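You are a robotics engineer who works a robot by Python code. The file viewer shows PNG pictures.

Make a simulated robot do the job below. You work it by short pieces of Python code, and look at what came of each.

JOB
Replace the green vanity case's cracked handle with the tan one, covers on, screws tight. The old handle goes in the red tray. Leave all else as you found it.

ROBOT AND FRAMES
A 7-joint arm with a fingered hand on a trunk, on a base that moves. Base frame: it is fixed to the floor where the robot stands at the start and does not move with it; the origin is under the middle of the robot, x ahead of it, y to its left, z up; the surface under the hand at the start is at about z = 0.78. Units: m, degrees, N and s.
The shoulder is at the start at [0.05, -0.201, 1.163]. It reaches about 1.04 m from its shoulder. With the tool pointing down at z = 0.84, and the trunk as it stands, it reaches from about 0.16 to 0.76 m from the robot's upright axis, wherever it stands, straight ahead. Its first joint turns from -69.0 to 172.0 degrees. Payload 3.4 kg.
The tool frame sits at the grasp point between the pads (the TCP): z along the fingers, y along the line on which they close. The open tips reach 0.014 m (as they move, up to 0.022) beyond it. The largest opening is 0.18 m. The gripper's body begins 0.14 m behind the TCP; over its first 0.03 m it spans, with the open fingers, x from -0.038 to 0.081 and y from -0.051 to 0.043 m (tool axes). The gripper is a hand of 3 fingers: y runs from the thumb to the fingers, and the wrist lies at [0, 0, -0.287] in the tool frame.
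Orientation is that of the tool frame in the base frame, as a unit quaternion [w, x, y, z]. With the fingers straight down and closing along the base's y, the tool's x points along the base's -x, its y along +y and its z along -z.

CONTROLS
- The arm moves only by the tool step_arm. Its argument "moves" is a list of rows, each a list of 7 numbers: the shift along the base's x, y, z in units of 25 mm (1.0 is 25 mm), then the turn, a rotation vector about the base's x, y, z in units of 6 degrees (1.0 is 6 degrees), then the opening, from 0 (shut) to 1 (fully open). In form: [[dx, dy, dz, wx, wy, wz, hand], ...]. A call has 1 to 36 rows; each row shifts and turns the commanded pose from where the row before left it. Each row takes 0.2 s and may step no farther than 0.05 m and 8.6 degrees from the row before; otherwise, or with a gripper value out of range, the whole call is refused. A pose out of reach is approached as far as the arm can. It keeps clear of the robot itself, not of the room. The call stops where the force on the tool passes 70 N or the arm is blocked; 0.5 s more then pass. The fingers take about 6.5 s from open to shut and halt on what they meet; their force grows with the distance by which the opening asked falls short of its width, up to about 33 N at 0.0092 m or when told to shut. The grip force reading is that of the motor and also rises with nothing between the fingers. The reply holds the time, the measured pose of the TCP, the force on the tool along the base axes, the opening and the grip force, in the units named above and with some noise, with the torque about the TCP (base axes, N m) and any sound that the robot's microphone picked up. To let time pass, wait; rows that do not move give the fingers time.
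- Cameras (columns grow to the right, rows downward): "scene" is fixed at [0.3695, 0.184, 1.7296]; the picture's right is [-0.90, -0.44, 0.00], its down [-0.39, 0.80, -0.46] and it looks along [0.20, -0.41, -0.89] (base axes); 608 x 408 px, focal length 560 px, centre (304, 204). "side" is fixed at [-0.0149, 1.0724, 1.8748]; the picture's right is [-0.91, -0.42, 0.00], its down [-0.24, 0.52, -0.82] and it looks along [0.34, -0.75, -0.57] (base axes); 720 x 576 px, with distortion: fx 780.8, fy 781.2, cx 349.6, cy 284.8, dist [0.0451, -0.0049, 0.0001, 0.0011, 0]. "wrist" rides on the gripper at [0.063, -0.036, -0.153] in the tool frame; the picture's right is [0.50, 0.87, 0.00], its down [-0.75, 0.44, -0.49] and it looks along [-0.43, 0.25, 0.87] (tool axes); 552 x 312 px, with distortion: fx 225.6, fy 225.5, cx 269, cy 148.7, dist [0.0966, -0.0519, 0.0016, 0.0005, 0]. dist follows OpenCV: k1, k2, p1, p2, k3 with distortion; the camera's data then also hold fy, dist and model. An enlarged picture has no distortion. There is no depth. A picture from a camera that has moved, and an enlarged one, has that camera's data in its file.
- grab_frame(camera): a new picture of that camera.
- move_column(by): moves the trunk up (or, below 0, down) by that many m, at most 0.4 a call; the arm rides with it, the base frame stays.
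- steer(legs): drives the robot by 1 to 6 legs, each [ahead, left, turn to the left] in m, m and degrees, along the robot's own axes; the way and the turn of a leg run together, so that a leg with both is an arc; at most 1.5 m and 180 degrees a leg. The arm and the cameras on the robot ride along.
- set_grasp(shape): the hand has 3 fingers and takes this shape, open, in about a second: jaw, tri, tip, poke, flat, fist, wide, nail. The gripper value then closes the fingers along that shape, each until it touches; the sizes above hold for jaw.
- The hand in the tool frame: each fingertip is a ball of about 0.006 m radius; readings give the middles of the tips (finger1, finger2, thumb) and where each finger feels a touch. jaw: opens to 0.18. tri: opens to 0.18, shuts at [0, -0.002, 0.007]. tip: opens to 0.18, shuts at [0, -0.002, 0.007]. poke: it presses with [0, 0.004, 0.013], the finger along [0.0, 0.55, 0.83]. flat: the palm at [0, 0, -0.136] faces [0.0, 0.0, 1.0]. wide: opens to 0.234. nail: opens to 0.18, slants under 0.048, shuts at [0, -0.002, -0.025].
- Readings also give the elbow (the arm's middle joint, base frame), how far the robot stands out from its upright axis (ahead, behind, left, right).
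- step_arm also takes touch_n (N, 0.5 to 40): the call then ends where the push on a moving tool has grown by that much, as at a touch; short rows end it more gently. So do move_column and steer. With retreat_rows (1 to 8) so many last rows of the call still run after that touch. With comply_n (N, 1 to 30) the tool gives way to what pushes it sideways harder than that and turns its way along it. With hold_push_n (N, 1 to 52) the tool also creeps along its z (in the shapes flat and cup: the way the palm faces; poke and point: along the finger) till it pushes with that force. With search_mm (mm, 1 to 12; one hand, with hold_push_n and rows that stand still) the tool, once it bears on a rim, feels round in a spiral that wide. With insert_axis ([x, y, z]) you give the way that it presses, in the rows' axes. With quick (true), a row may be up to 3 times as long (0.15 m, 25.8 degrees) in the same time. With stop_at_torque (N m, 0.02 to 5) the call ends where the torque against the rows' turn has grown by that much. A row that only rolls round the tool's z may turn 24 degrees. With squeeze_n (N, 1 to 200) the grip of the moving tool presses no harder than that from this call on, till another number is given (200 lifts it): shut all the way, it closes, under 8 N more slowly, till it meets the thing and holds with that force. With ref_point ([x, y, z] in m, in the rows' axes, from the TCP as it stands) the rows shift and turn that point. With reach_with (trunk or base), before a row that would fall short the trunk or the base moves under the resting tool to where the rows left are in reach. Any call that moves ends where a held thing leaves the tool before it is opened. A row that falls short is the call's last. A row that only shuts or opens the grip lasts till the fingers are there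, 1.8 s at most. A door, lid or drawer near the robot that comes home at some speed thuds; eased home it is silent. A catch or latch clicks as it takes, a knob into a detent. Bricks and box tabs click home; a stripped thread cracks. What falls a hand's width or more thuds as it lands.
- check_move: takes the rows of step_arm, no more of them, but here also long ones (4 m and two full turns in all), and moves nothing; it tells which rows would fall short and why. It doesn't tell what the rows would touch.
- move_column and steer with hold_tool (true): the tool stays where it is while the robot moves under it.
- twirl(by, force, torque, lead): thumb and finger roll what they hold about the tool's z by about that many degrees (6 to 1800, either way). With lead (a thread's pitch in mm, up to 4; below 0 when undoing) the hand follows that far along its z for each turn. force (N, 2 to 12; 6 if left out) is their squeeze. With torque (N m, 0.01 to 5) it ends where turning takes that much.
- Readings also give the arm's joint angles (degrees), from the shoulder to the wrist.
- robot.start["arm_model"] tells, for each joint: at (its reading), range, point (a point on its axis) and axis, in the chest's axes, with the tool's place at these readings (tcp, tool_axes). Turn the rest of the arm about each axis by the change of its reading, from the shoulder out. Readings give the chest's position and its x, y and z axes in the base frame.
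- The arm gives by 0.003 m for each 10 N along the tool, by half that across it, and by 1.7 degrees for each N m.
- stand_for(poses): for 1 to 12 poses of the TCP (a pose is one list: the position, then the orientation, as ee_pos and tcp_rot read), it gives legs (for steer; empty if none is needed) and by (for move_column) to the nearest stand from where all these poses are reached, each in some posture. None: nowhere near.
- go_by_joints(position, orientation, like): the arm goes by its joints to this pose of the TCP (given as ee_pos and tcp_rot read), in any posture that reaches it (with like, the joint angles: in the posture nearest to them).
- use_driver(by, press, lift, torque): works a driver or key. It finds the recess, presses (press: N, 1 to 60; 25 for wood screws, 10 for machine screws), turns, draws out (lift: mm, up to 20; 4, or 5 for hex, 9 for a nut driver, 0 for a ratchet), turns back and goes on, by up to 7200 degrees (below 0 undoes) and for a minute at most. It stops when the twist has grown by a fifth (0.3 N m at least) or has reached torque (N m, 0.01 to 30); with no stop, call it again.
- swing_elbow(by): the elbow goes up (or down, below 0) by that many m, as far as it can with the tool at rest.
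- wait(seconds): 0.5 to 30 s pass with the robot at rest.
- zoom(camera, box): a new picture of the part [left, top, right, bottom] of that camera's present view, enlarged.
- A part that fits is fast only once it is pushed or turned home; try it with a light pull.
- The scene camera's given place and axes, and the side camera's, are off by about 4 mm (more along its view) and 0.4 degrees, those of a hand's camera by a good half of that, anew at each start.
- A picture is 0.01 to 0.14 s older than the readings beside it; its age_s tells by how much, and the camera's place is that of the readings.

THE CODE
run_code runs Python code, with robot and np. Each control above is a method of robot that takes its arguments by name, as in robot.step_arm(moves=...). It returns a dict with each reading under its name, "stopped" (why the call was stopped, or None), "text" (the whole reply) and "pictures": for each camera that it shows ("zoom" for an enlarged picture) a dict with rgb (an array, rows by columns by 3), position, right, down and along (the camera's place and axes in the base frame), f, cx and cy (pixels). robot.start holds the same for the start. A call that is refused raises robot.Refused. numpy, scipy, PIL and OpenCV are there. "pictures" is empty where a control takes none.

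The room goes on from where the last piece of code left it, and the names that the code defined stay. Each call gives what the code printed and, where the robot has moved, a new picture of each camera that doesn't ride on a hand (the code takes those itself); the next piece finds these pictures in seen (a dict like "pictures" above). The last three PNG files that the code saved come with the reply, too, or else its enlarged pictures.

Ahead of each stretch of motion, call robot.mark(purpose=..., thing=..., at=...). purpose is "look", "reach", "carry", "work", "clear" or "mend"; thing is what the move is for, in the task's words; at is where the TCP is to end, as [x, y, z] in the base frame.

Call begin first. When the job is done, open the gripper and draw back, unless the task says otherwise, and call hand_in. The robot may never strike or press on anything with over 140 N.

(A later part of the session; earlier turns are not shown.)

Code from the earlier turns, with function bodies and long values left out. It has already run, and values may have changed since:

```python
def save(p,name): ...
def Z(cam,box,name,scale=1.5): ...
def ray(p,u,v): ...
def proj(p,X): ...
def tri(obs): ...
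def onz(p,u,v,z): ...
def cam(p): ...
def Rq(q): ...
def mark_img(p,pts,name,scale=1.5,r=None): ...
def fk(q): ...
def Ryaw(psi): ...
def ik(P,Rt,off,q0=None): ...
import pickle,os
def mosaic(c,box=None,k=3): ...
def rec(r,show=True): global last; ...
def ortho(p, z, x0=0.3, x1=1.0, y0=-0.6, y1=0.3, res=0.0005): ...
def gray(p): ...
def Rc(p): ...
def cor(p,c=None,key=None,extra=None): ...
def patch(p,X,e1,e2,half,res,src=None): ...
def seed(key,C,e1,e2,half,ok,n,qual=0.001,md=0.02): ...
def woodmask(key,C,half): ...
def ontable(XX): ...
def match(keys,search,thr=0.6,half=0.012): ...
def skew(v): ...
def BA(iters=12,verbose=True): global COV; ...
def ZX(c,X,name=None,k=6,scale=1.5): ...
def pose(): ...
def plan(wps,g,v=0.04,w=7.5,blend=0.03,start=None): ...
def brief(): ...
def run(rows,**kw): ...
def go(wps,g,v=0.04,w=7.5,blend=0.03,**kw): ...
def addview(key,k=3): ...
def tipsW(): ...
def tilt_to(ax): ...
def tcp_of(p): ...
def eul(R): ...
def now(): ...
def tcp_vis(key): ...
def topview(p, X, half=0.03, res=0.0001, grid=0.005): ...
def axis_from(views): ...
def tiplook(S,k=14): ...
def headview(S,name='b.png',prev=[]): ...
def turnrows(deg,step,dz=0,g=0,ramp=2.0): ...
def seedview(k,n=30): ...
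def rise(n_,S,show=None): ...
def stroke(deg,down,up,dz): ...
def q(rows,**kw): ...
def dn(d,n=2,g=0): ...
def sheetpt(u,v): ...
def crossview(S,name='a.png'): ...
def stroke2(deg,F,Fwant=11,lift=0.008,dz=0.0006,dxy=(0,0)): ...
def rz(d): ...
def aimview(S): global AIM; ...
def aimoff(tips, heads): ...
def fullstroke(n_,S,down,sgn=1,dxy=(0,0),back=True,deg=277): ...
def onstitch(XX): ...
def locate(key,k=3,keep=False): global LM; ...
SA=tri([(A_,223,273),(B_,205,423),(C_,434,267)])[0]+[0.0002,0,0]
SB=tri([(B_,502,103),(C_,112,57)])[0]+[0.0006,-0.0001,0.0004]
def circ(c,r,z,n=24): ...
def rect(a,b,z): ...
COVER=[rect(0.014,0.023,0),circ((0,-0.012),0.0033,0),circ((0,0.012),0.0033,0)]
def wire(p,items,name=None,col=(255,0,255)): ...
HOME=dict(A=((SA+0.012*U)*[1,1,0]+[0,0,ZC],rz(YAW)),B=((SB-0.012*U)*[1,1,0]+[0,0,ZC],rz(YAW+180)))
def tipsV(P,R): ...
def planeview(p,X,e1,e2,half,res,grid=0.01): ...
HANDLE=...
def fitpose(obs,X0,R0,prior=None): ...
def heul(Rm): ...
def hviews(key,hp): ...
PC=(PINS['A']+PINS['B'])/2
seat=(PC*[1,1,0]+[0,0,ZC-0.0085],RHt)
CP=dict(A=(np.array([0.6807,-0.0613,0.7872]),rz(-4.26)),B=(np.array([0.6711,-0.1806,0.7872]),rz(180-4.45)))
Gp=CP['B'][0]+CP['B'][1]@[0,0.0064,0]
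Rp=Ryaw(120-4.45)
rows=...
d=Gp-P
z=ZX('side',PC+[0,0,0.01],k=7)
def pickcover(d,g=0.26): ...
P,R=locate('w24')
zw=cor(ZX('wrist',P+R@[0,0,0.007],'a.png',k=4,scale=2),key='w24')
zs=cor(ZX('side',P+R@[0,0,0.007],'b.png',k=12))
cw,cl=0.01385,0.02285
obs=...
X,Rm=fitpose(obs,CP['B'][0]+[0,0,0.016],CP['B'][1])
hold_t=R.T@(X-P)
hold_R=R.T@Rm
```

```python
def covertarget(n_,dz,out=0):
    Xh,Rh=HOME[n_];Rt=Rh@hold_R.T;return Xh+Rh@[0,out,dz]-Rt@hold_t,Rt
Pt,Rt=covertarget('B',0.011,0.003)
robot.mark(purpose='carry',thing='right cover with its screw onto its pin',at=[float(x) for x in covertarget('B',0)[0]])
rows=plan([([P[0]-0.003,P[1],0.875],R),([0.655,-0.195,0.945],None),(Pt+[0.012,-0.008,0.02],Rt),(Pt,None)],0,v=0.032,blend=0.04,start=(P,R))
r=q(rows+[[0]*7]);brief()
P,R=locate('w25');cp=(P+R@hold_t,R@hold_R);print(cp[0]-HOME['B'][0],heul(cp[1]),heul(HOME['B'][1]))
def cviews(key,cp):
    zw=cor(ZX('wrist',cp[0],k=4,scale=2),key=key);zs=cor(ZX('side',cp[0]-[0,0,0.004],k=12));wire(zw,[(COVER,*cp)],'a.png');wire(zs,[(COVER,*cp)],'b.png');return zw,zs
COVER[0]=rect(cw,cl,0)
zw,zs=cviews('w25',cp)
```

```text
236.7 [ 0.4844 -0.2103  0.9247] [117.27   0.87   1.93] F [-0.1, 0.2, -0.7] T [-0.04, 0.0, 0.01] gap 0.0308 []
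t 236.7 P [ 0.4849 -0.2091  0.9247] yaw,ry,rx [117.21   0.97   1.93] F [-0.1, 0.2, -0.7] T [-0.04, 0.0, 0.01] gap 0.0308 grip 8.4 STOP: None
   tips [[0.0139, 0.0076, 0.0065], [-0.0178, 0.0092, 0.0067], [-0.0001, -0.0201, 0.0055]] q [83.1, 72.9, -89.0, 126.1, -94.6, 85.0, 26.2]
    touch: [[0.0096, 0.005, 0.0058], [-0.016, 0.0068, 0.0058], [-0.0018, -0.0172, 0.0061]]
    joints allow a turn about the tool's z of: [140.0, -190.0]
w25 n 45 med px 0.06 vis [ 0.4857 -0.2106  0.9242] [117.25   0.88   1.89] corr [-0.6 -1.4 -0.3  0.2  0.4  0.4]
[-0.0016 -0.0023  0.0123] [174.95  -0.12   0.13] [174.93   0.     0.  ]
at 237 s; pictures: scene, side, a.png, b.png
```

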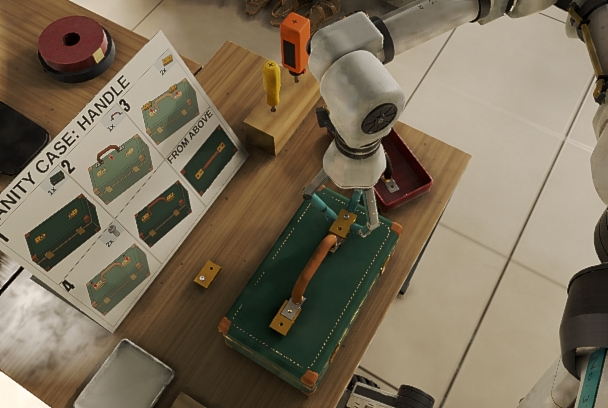

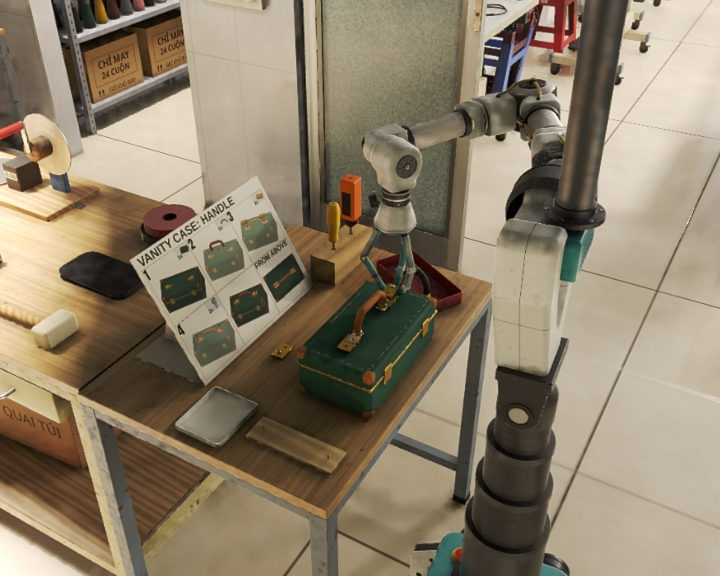

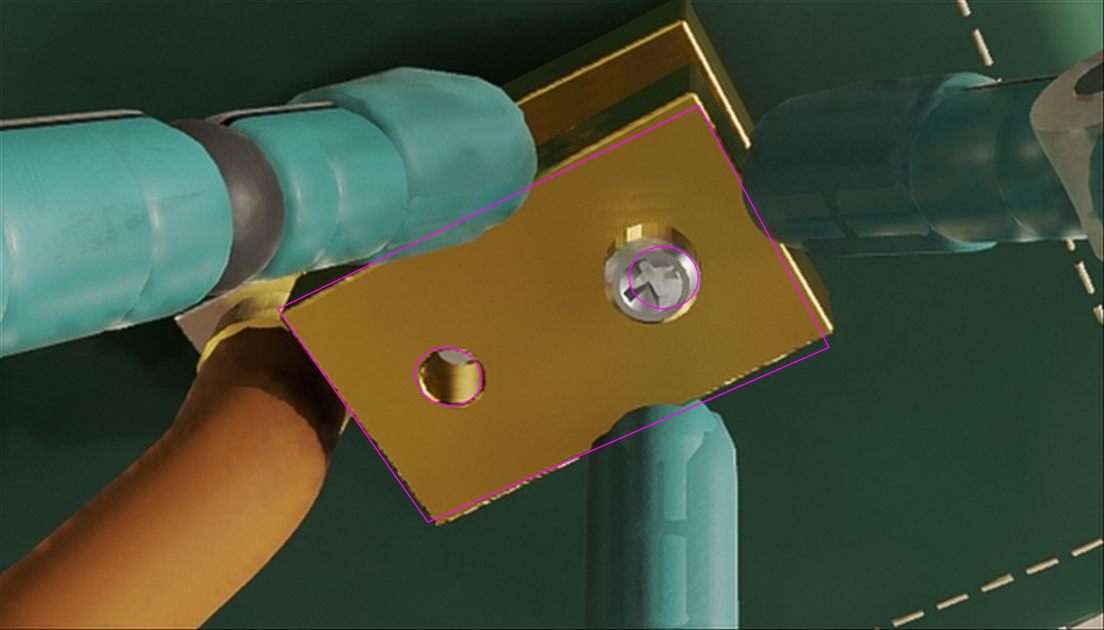

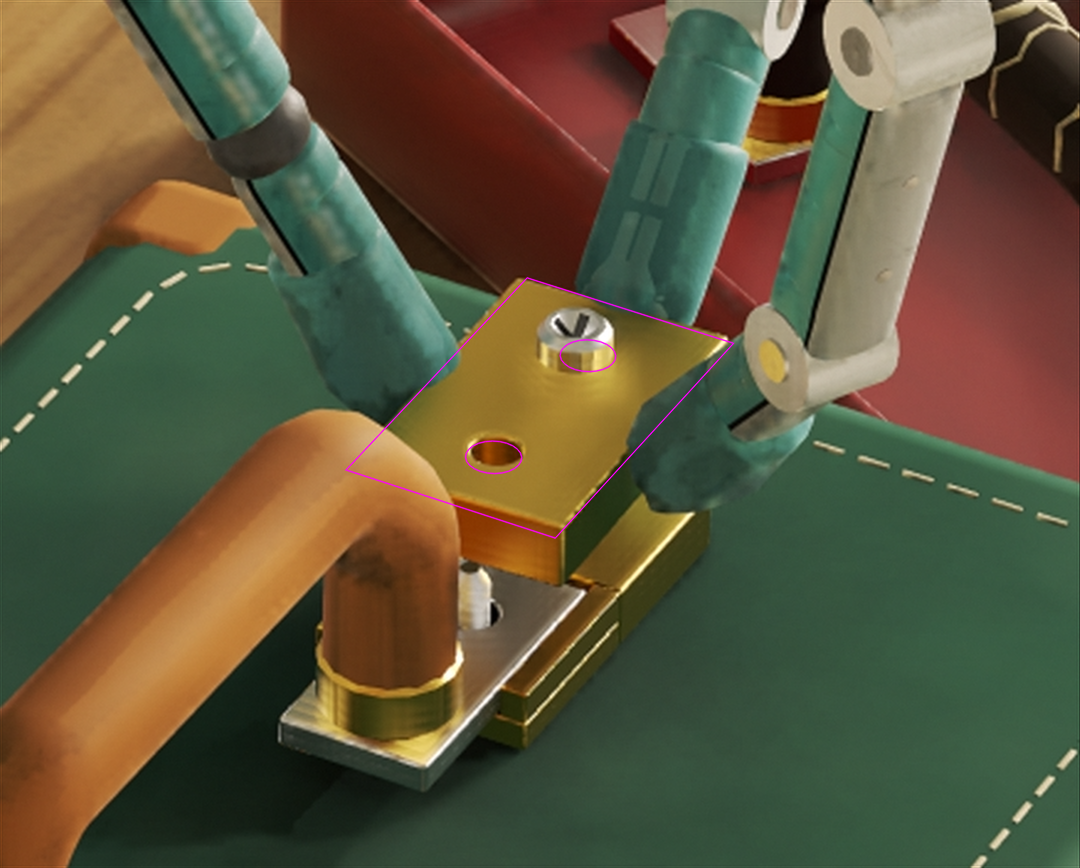

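```python
obs=[(zw,[-cw,cl,0],(695,92)),(zw,[cw,cl,0],(833,330)),(zw,[cw,-cl,0],(437,525)),(zw,[-cw,-cl,0],(278,315)),(zw,[0,-0.012,0],(451,376.5)),
(zs,[-cw,cl,0],(518,279)),(zs,[cw,cl,0],(727,338)),(zs,[cw,-cl,0],(563,530)),(zs,[0,-0.012,0],(495.5,452.5))]
X,Rm=fitpose(obs,*cp);print(X-HOME['B'][0],heul(Rm))
hold_t=R.T@(X-P);hold_R=R.T@Rm
HOME['B'][0][:]+=[0.0001,-0.0002,0];HOME['A'][0][:]+=[0,-0.0002,0]
Pt,Rt=covertarget('B',0.007,0.0003)
r=q(plan([(Pt,Rt)],0,v=0.003,w=2,start=(P,R))+[[0]*7])
P,R=locate('w26');cp=(P+R@hold_t,R@hold_R);print(cp[0]-HOME['B'][0],heul(cp[1]))
zw,zs=cviews('w26',cp)
```

```text
res mm [-0.23 -0.02 -0.05  0.09  0.02 -0.03  0.12 -0.03  0.11 -0.02 -0.03 -0.05  0.09  0.09 -0.07 -0.07  0.03 -0.03]
[-0.0013 -0.0028  0.0123] [177.01  -0.44  -1.27]
237.9 [ 0.4876 -0.2098  0.9188] [115.33   0.28   0.78] F [-0.8, -0.1, -0.5] T [0.01, 0.01, -0.01] gap 0.0308 []
w26 n 48 med px 0.06 vis [ 0.4867 -0.2097  0.9184] [115.31   0.37   0.71] corr [ 0.2  0.5  0.7 -0.5  1.3  1.1]
[ 0.0001 -0.0019  0.0063] [175.05   0.11  -0.1 ]
at 238 s; pictures: scene, side, a.png, b.png
```

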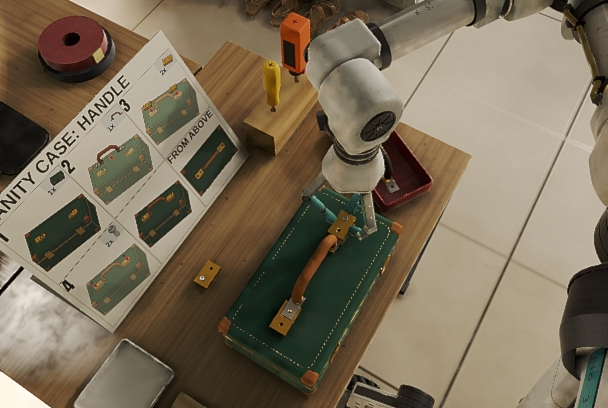

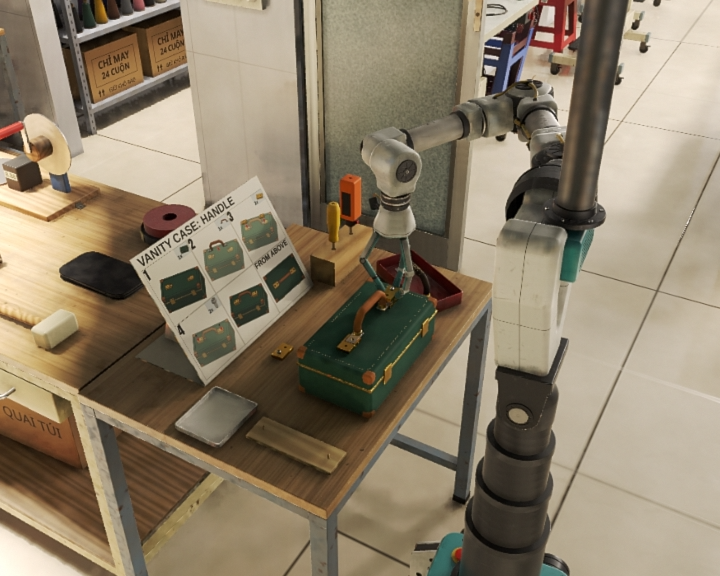

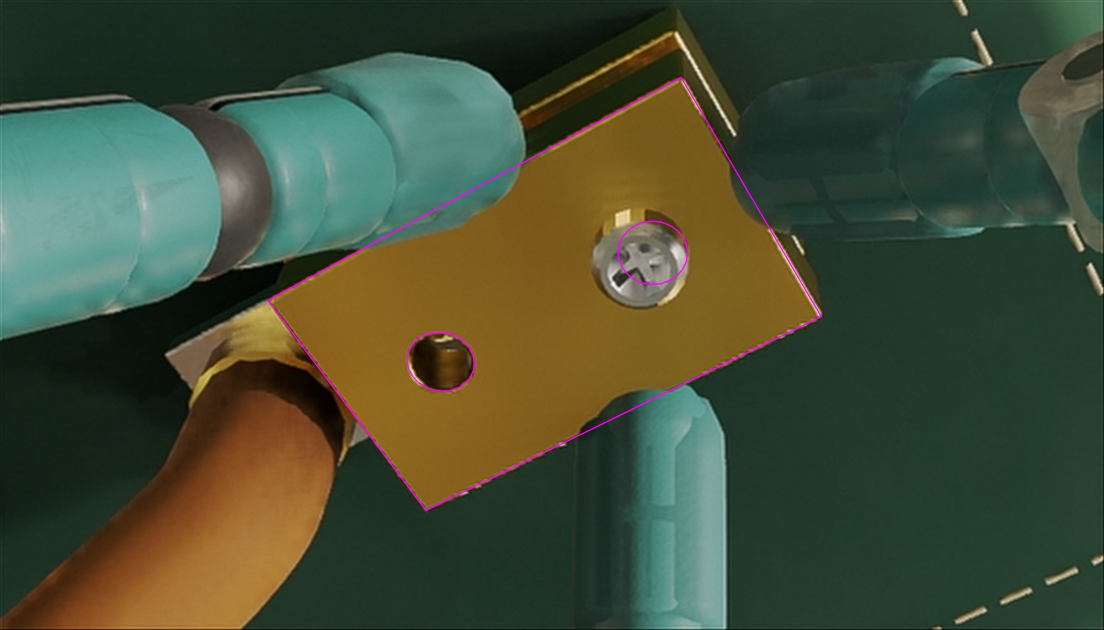

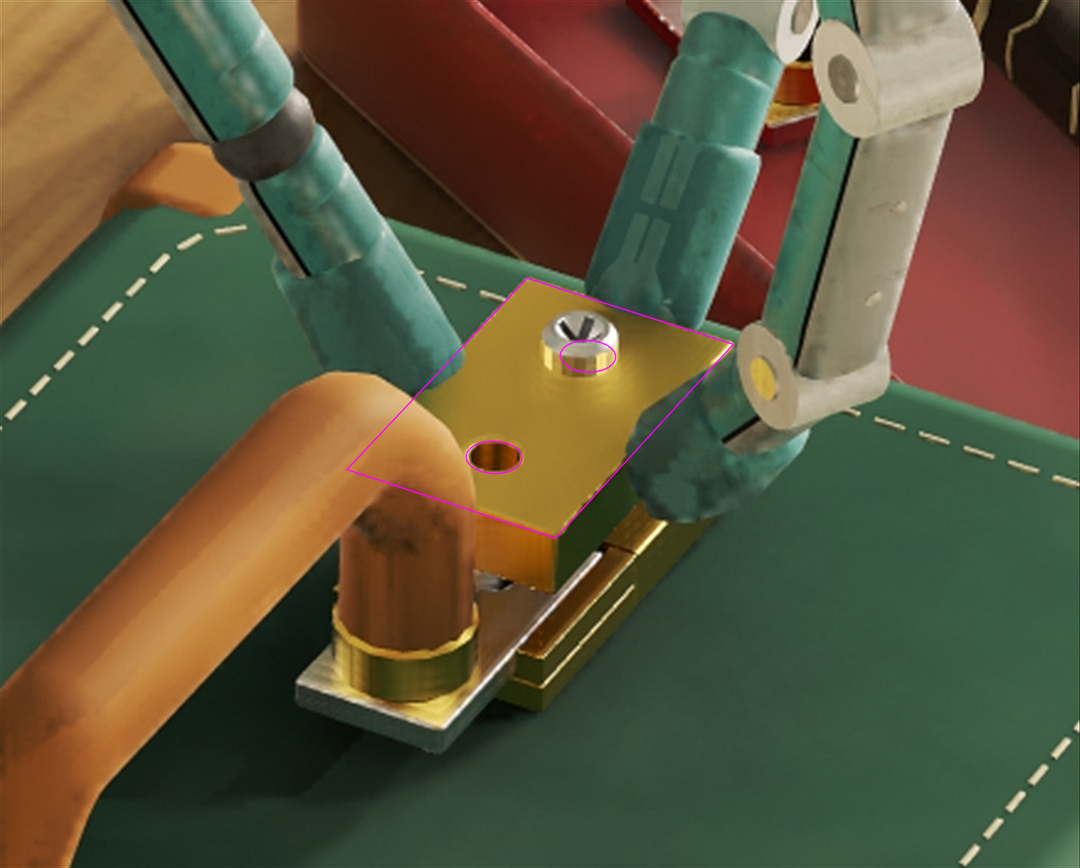

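```python
r=q([[-0.0003/0.025,0.0017/0.025,0,0,0,0,0]])
P,R=locate('w27');cp=(P+R@hold_t,R@hold_R);e=cp[0]-HOME['B'][0];print(e,heul(cp[1]))
if np.linalg.norm(e[:2])<0.0009:
    r=q(dn(0.0085,5),touch_n=3);brief()
    P,R=locate('w28');cp=(P+R@hold_t,R@hold_R);e=cp[0]-HOME['B'][0];print(e,heul(cp[1]));zw,zs=cviews('w28',HOME['B']);print(rise('B',SB))
else: zw,zs=cviews('w27',cp)
```

```text
238.7 [ 0.4873 -0.2077  0.9184] [115.38   0.21   0.69] F [0.5, 0.9, -1.6] T [0.0, -0.01, 0.01] gap 0.0308 []
w27 n 45 med px 0.06 vis [ 0.4865 -0.2074  0.9185] [115.3    0.34   0.69] corr [ 0.1  0.5  0.3 -1.6  0.4  1.5]
[-0.0001  0.0004  0.0064] [175.04   0.14  -0.09]
240.0 [ 0.4861 -0.2064  0.913 ] [115.31   0.23   0.63] F [-0.3, -0.7, 2.5] T [0.0, 0.01, -0.01] gap 0.0307 []
t 240.0 P [ 0.4866 -0.2066  0.9119] yaw,ry,rx [115.32   0.34   0.75] F [-0.3, -0.7, 2.5] T [0.0, 0.01, -0.01] gap 0.0307 grip 7.7 STOP: None
   tips [[0.0145, 0.0074, 0.0075], [-0.0178, 0.0092, 0.0067], [-0.0001, -0.0201, 0.0055]] q [81.9, 71.3, -89.5, 126.3, -97.2, 84.6, 30.1]
    touch: [[0.0102, 0.0047, 0.0066], [-0.0161, 0.0075, 0.0063], [-0.0017, -0.0166, 0.0054]]
    joints allow a turn about the tool's z of: [140.0, -200.0]
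w28 n 44 med px 0.07 vis [ 0.4869 -0.2071  0.9114] [115.28   0.32   0.69] corr [ 0.2 -2.3  0.9 -1.5 -0.2  0.4]
[ 0.0003  0.0007 -0.0007] [175.02   0.16  -0.09]
(0.0031000000000000003, 0.0, 0.9)
at 240 s; pictures: scene, side, a.png, b.png
```

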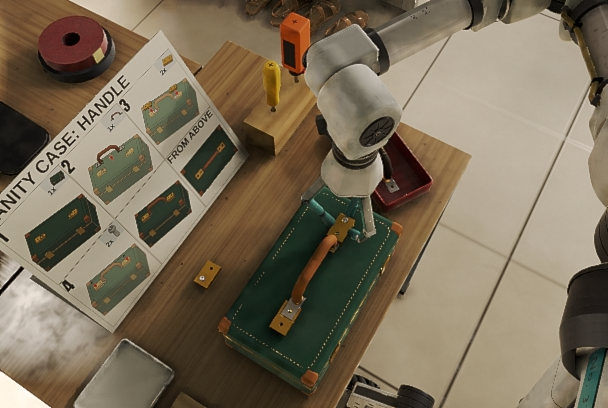

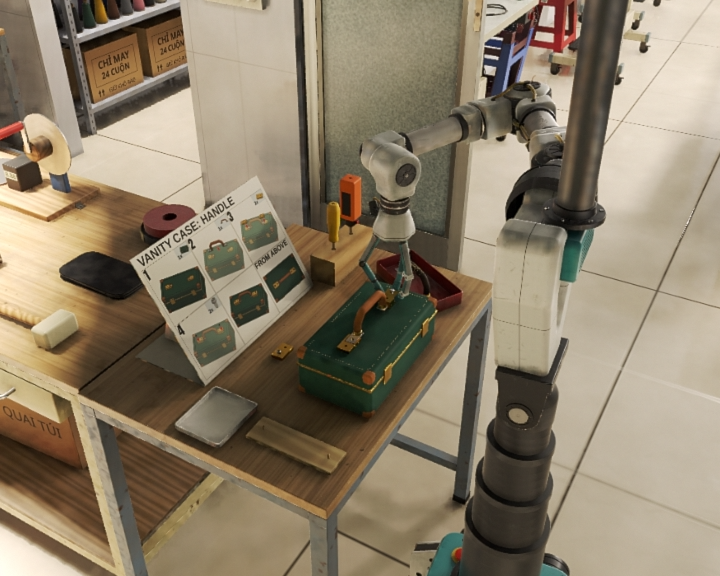

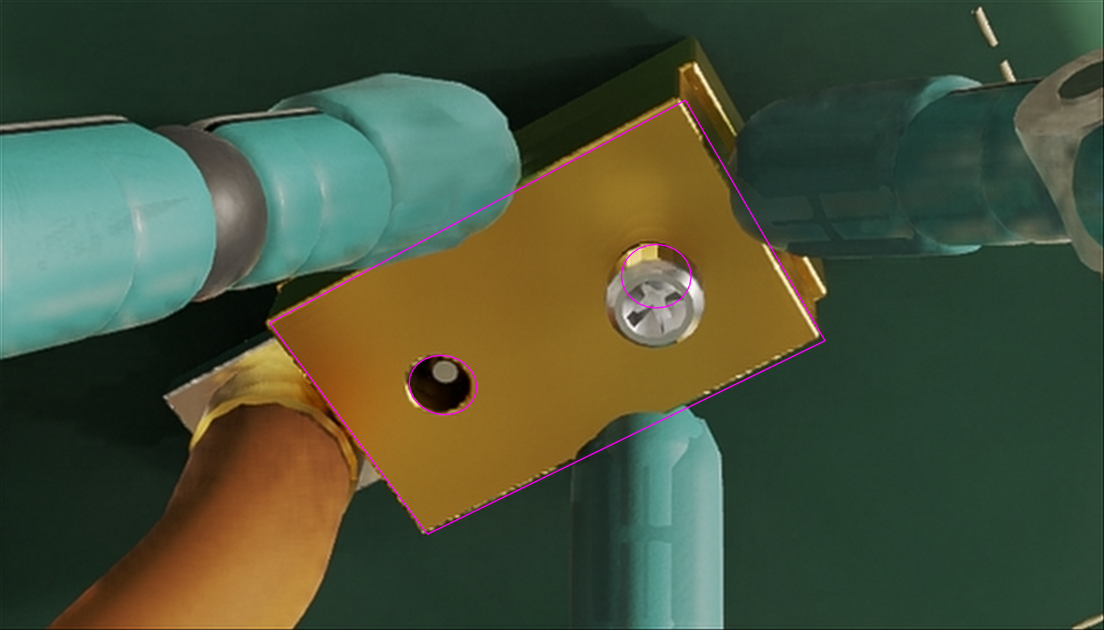

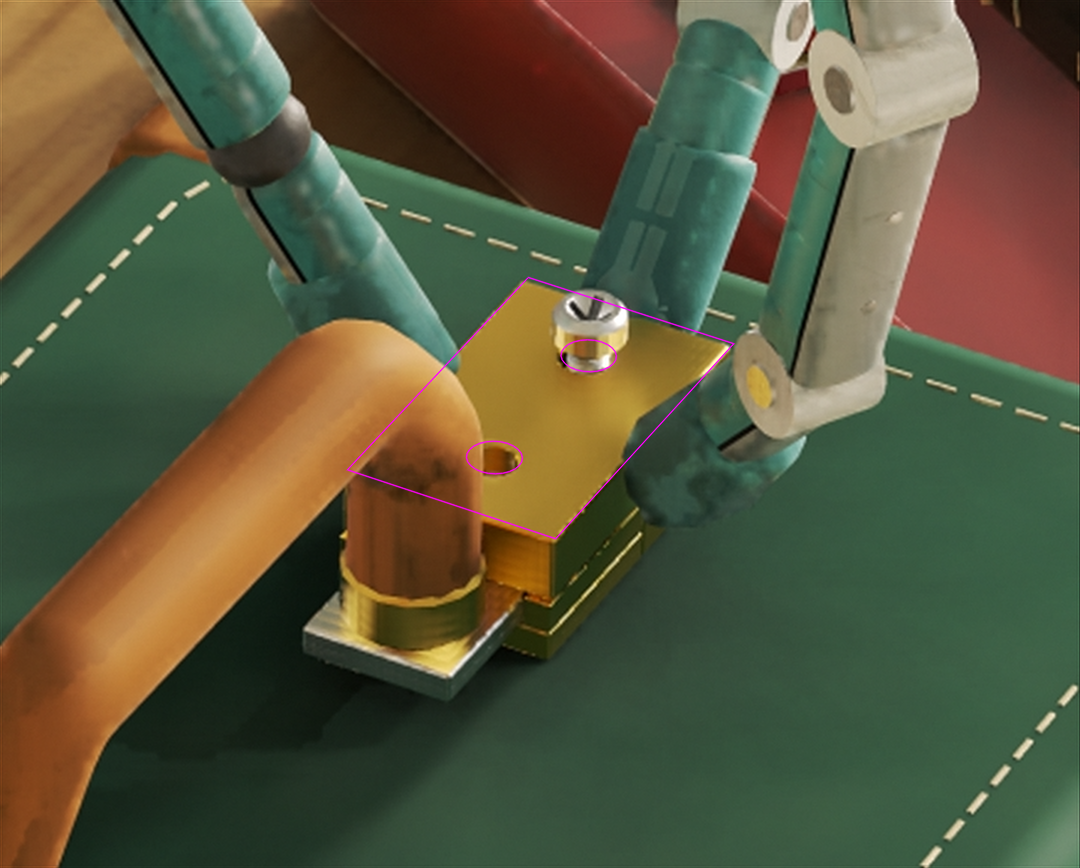

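```python
robot.mark(purpose='clear',thing='right cover',at=[0.49,-0.21,0.96])
r=q([[0]*6+[0.26]])
Gp=CP['A'][0]+CP['A'][1]@[0,0.0064,0];Gp[2]=0.794;Rp=Ryaw(180-4.26)
robot.mark(purpose='reach',thing='left cover',at=[float(x) for x in Gp])
rows=plan([(P+[0,-0.002,0.05],R),([0.59,-0.19,0.965],Ryaw(140)),([0.678,-0.07,0.945],Rp),(Gp+[0,0,0.07],None),(Gp+[0,0,0.012],None)],0.26,v=0.04,blend=0.03,start=(P,R))
r=q(rows+[[0]*6+[0.26]])
P,R=locate('w29');d=Gp-P;print(d,eul(Rp))
z=ZX('side',HOME['B'][0],k=12,scale=1);wire(cor(z),[(COVER,*HOME['B'])],'c.png');print(rise('B',SB))
if np.linalg.norm(d[:2])<0.004:
    pickcover(d-[0,0,0.0005])
    P,R=locate('w30')
    zw=cor(ZX('wrist',P+R@[0,0,0.007],'a.png',k=4,scale=2),key='w30');zs=cor(ZX('side',P+R@[0,0,0.007],'b.png',k=12))
```

```text
241.2 [ 0.4858 -0.2058  0.9099] [115.33   0.28   0.69] F [-0.6, -0.4, 0.2] T [0.0, -0.03, -0.03] gap 0.0483 ['mean force: [0.0, -0.5, 1.03]']
244.8 [ 0.6787 -0.0532  0.8033] [175.73  -0.16   0.22] F [-0.1, -0.5, 0.3] T [0.02, -0.03, -0.01] gap 0.0473 []
w29 n 37 med px 0.12 vis [ 0.6798 -0.0544  0.8034] [175.74  -0.16   0.16] corr [ 1.6 -0.5 -0.4 -0.4  0.9  0.2]
[ 0.0013 -0.0005 -0.0094] [175.74   0.    -0.  ]
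(0.0031000000000000003, 0.0, 0.92)
246.1 [ 0.6814 -0.0557  0.7941] [175.79  -0.14   0.28] F [-0.4, 0.3, 2.5] T [0.06, 0.05, -0.01] gap 0.0473 []
248.3 [ 0.6826 -0.0549  0.7936] [175.72  -0.01   0.06] F [-1.4, -1.0, 3.9] T [-0.09, 0.1, -0.02] gap 0.0313 ['mean force: [-1.64, -1.11, 4.77]']
t 248.3 P [ 0.6818 -0.0555  0.7941] yaw,ry,rx [175.87  -0.     0.11] F [-1.4, -1.0, 3.9] T [-0.09, 0.1, -0.02] gap 0.0313 grip 7.9 STOP: None
   tips [[0.0149, 0.0079, 0.0056], [-0.0213, 0.0123, 0.0066], [0.0005, -0.0175, 0.0063]] q [76.7, 32.8, -94.2, 82.0, -101.1, 76.4, -34.6]
    mean force: [-1.64, -1.11, 4.77]
    touch: [[0.0105, 0.0081, 0.006], [-0.0182, 0.0127, 0.0087], [-0.001, -0.013, 0.0057]]
    joints allow a turn about the tool's z of: [210.0, -130.0]
249.7 [ 0.6813 -0.0554  0.8081] [175.75  -0.16   0.25] F [0.2, 0.5, -2.3] T [0.01, 0.01, 0.05] gap 0.0303 []
t 249.7 P [ 0.6814 -0.0561  0.809 ] yaw,ry,rx [175.64  -0.23   0.11] F [0.2, 0.5, -2.3] T [0.01, 0.01, 0.05] gap 0.0303 grip 8.4 STOP: None
   tips [[0.015, 0.0093, 0.0056], [-0.0214, 0.0114, 0.007], [0.0002, -0.0172, 0.0059]] q [77.8, 33.5, -93.7, 83.5, -100.6, 77.4, -34.0]
    touch: [[0.0104, 0.009, 0.0066], [-0.0162, 0.011, 0.0067], [-0.0001, -0.0133, 0.0068]]
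    joints allow a turn about the tool's z of: [210.0, -130.0]
w30 n 42 med px 0.11 vis [ 0.6821 -0.0556  0.8086] [175.71  -0.16   0.2 ] corr [ 0.4 -0.4 -0.8 -0.4  0.3  0.8]
at 250 s; pictures: scene, side, c.png, a.png, b.png
```

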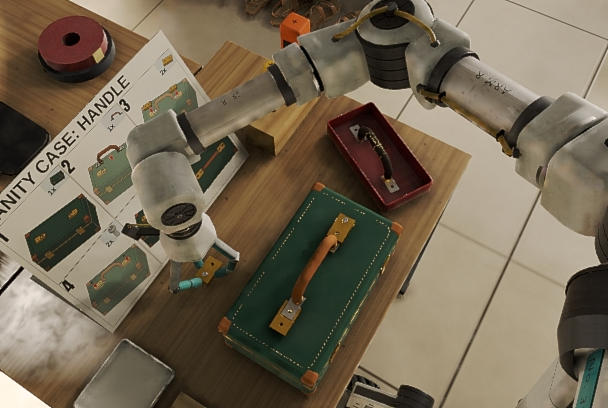

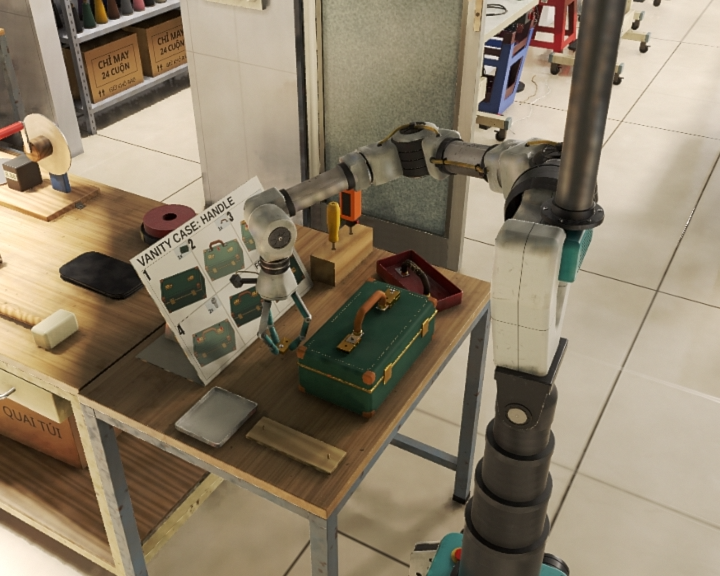

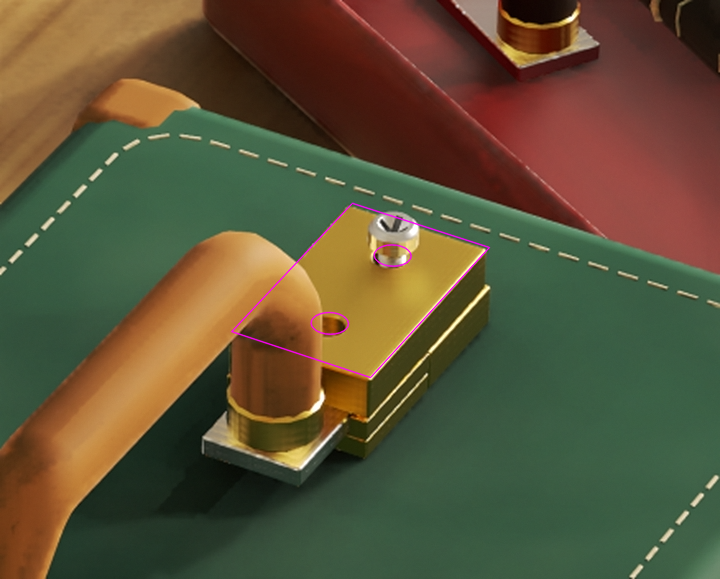

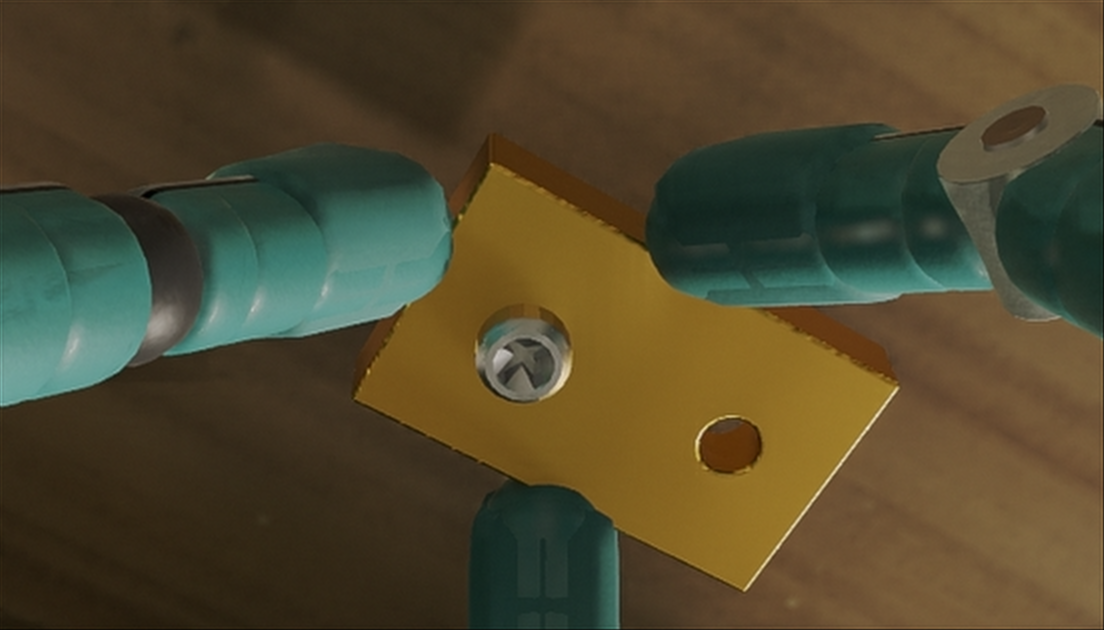

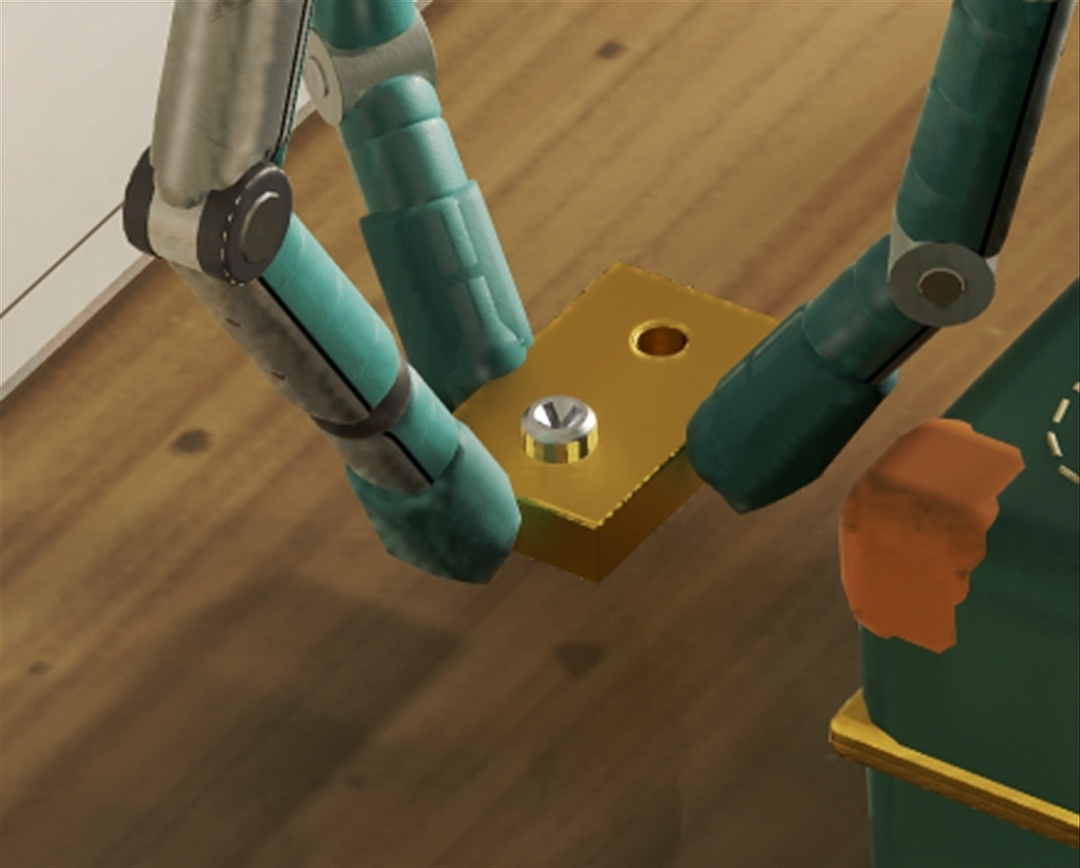

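```python
obs=[(zw,[cw,cl,0],(491,162)),(zw,[-cw,cl,0],(354,400)),(zw,[-cw,-cl,0],(746,592)),(zw,[cw,-cl,0],(900,386)),(zw,[0,-0.012,0],(729,445)),
(zs,[cw,-cl,0],(620,261)),(zs,[-cw,cl,0],(597,528)),(zs,[0,-0.012,0],(661,340))]
X,Rm=fitpose(obs,CP['A'][0]+[0,0,0.016],CP['A'][1]);print(X,heul(Rm))
tp=np.array([Rm.T@(t-X) for t in tipsV(P,R)]);print(tp);hold_t=R.T@(X-P);hold_R=R.T@Rm
if tp[:,2].max()<0.0015:
    Pt,Rt=covertarget('A',0.010,0.003)
    robot.mark(purpose='carry',thing='left cover with its screw onto its pin',at=[float(x) for x in covertarget('A',0)[0]])
    rows=plan([([P[0]-0.003,P[1],0.875],R),([0.667,-0.04,0.945],None),(Pt+[0.012,0.008,0.02],Rt),(Pt,None)],0,v=0.032,blend=0.04,start=(P,R))
    r=q(rows+[[0]*7]);brief()
    P,R=locate('w31');cp=(P+R@hold_t,R@hold_R);print(cp[0]-HOME['A'][0],heul(cp[1]),heul(HOME['A'][1]))
    zw,zs=cviews('w31',cp)
```

```text
res mm [ 0.14 -0.02 -0.17 -0.14 -0.16  0.04  0.01 -0.1   0.1   0.02 -0.26 -0.07  0.17 -0.1   0.28  0.06]
[ 0.6785 -0.066   0.8016] [-4.59  0.61  2.02]
[[ 0.0178  0.0016  0.0015]
 [-0.0186 -0.0008 -0.0003]
 [ 0.0029  0.0279  0.0002]]
252.7 [ 0.5055 -0.0088  0.9231] [175.23  -0.46  -1.77] F [0.1, -0.8, -1.7] T [0.03, 0.01, -0.02] gap 0.0296 []
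t 252.7 P [ 0.5069 -0.0084  0.9226] yaw,ry,rx [175.18  -0.38  -1.85] F [0.1, -0.8, -1.7] T [0.03, 0.01, -0.02] gap 0.0296 grip 8.1 STOP: None
   tips [[0.015, 0.0093, 0.0056], [-0.0202, 0.012, 0.007], [0.0002, -0.0172, 0.0059]] q [86.1, 34.6, -91.8, 117.8, -97.0, 89.6, -1.7]
    touch: [[0.0129, 0.0091, 0.0067], [-0.0161, 0.0117, 0.0068], [0.0007, -0.0114, 0.0064]]
    joints allow a turn about the tool's z of: [180.0, -170.0]
w31 n 69 med px 0.08 vis [ 0.5067 -0.0087  0.9227] [175.2   -0.47  -1.79] corr [ 0.3 -1.3 -0.2 -0.   0.1  0.4]
[0.0007 0.0053 0.0102] [-5.11  0.12  0.06] [-5.07  0.    0.  ]
at 253 s; pictures: scene, side, a.png, b.png
```

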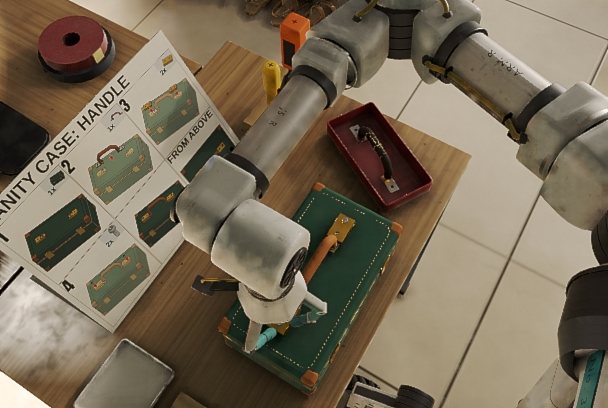

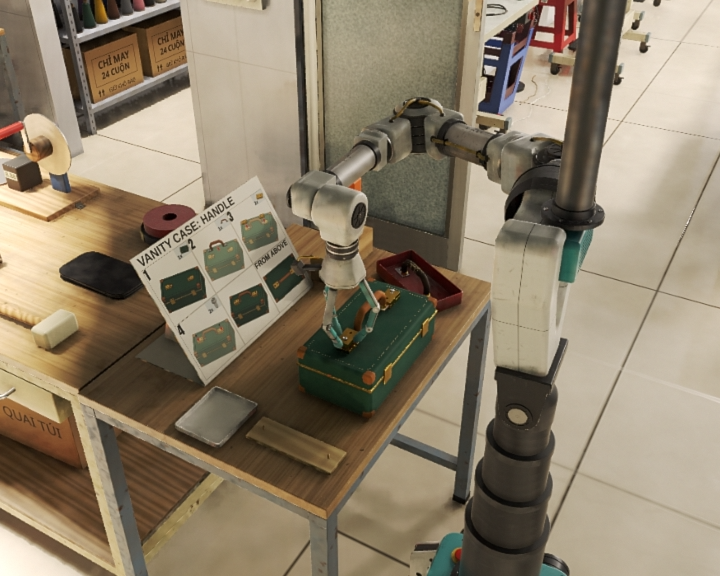

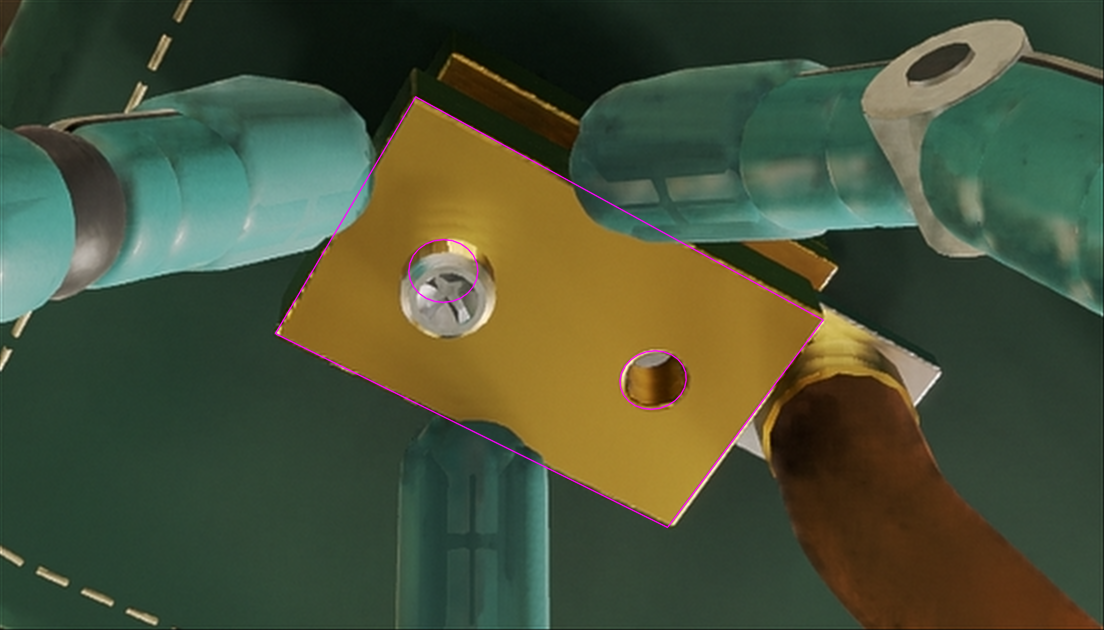

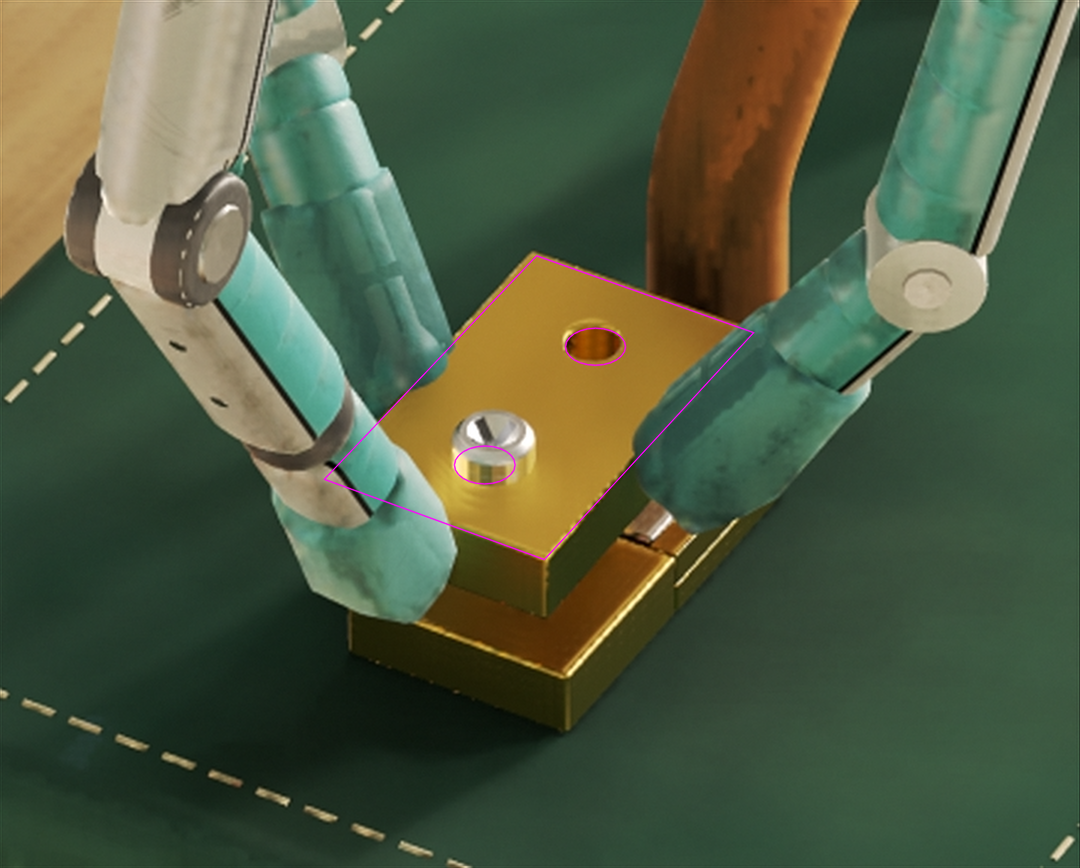

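```python
Pt,Rt=covertarget('A',0.007,-0.0005);Pt=Pt+[0.0002,0,0]
r=q(plan([(Pt,Rt)],0,v=0.003,w=2,start=(P,R))+[[0]*7])
P,R=locate('w32');key='w32';cp=(P+R@hold_t,R@hold_R);e=cp[0]-HOME['A'][0]-[0.0002,0.0001,0];print(e,heul(cp[1]))
if np.linalg.norm(e[:2])>0.0008:
    r=q([[-0.8*e[0]/0.025,-0.8*e[1]/0.025,0,0,0,0,0]])
    P,R=locate('w33');key='w33';cp=(P+R@hold_t,R@hold_R);e=cp[0]-HOME['A'][0]-[0.0002,0.0001,0];print(e,heul(cp[1]))
zw,zs=cviews(key,cp);os.replace('a.png','c.png')
if np.linalg.norm(e[:2])<0.0009:
    r=q(dn(e[2]+0.002,5),touch_n=3);brief()
    P,R=locate('w34');cp=(P+R@hold_t,R@hold_R);e=cp[0]-HOME['A'][0];print(e,heul(cp[1]));zw,zs=cviews('w34',HOME['A']);print(rise('A',SA))
```

```text
253.9 [ 0.5058 -0.0166  0.9198] [175.23  -0.41  -1.74] F [0.1, -0.7, -1.1] T [-0.01, 0.01, -0.02] gap 0.0299 []
w32 n 65 med px 0.07 vis [ 0.5057 -0.0159  0.9198] [175.21  -0.4   -1.8 ] corr [-0.8 -0.3 -0.  -0.6  0.5  0.5]
[-0.0005 -0.0021  0.0072] [-5.1   0.19  0.05]
254.5 [ 0.5073 -0.0144  0.9194] [175.26  -0.47  -1.64] F [0.6, 0.9, -1.0] T [-0.03, 0.05, 0.0] gap 0.0307 []
w33 n 68 med px 0.07 vis [ 0.5065 -0.0149  0.9196] [175.22  -0.4   -1.82] corr [-0.2  0.5  0.3 -2.   1.4  1.4]
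[ 0.0003 -0.001   0.0071] [-5.09  0.18  0.03]
at 254 s; pictures: scene, side, c.png, b.png
```

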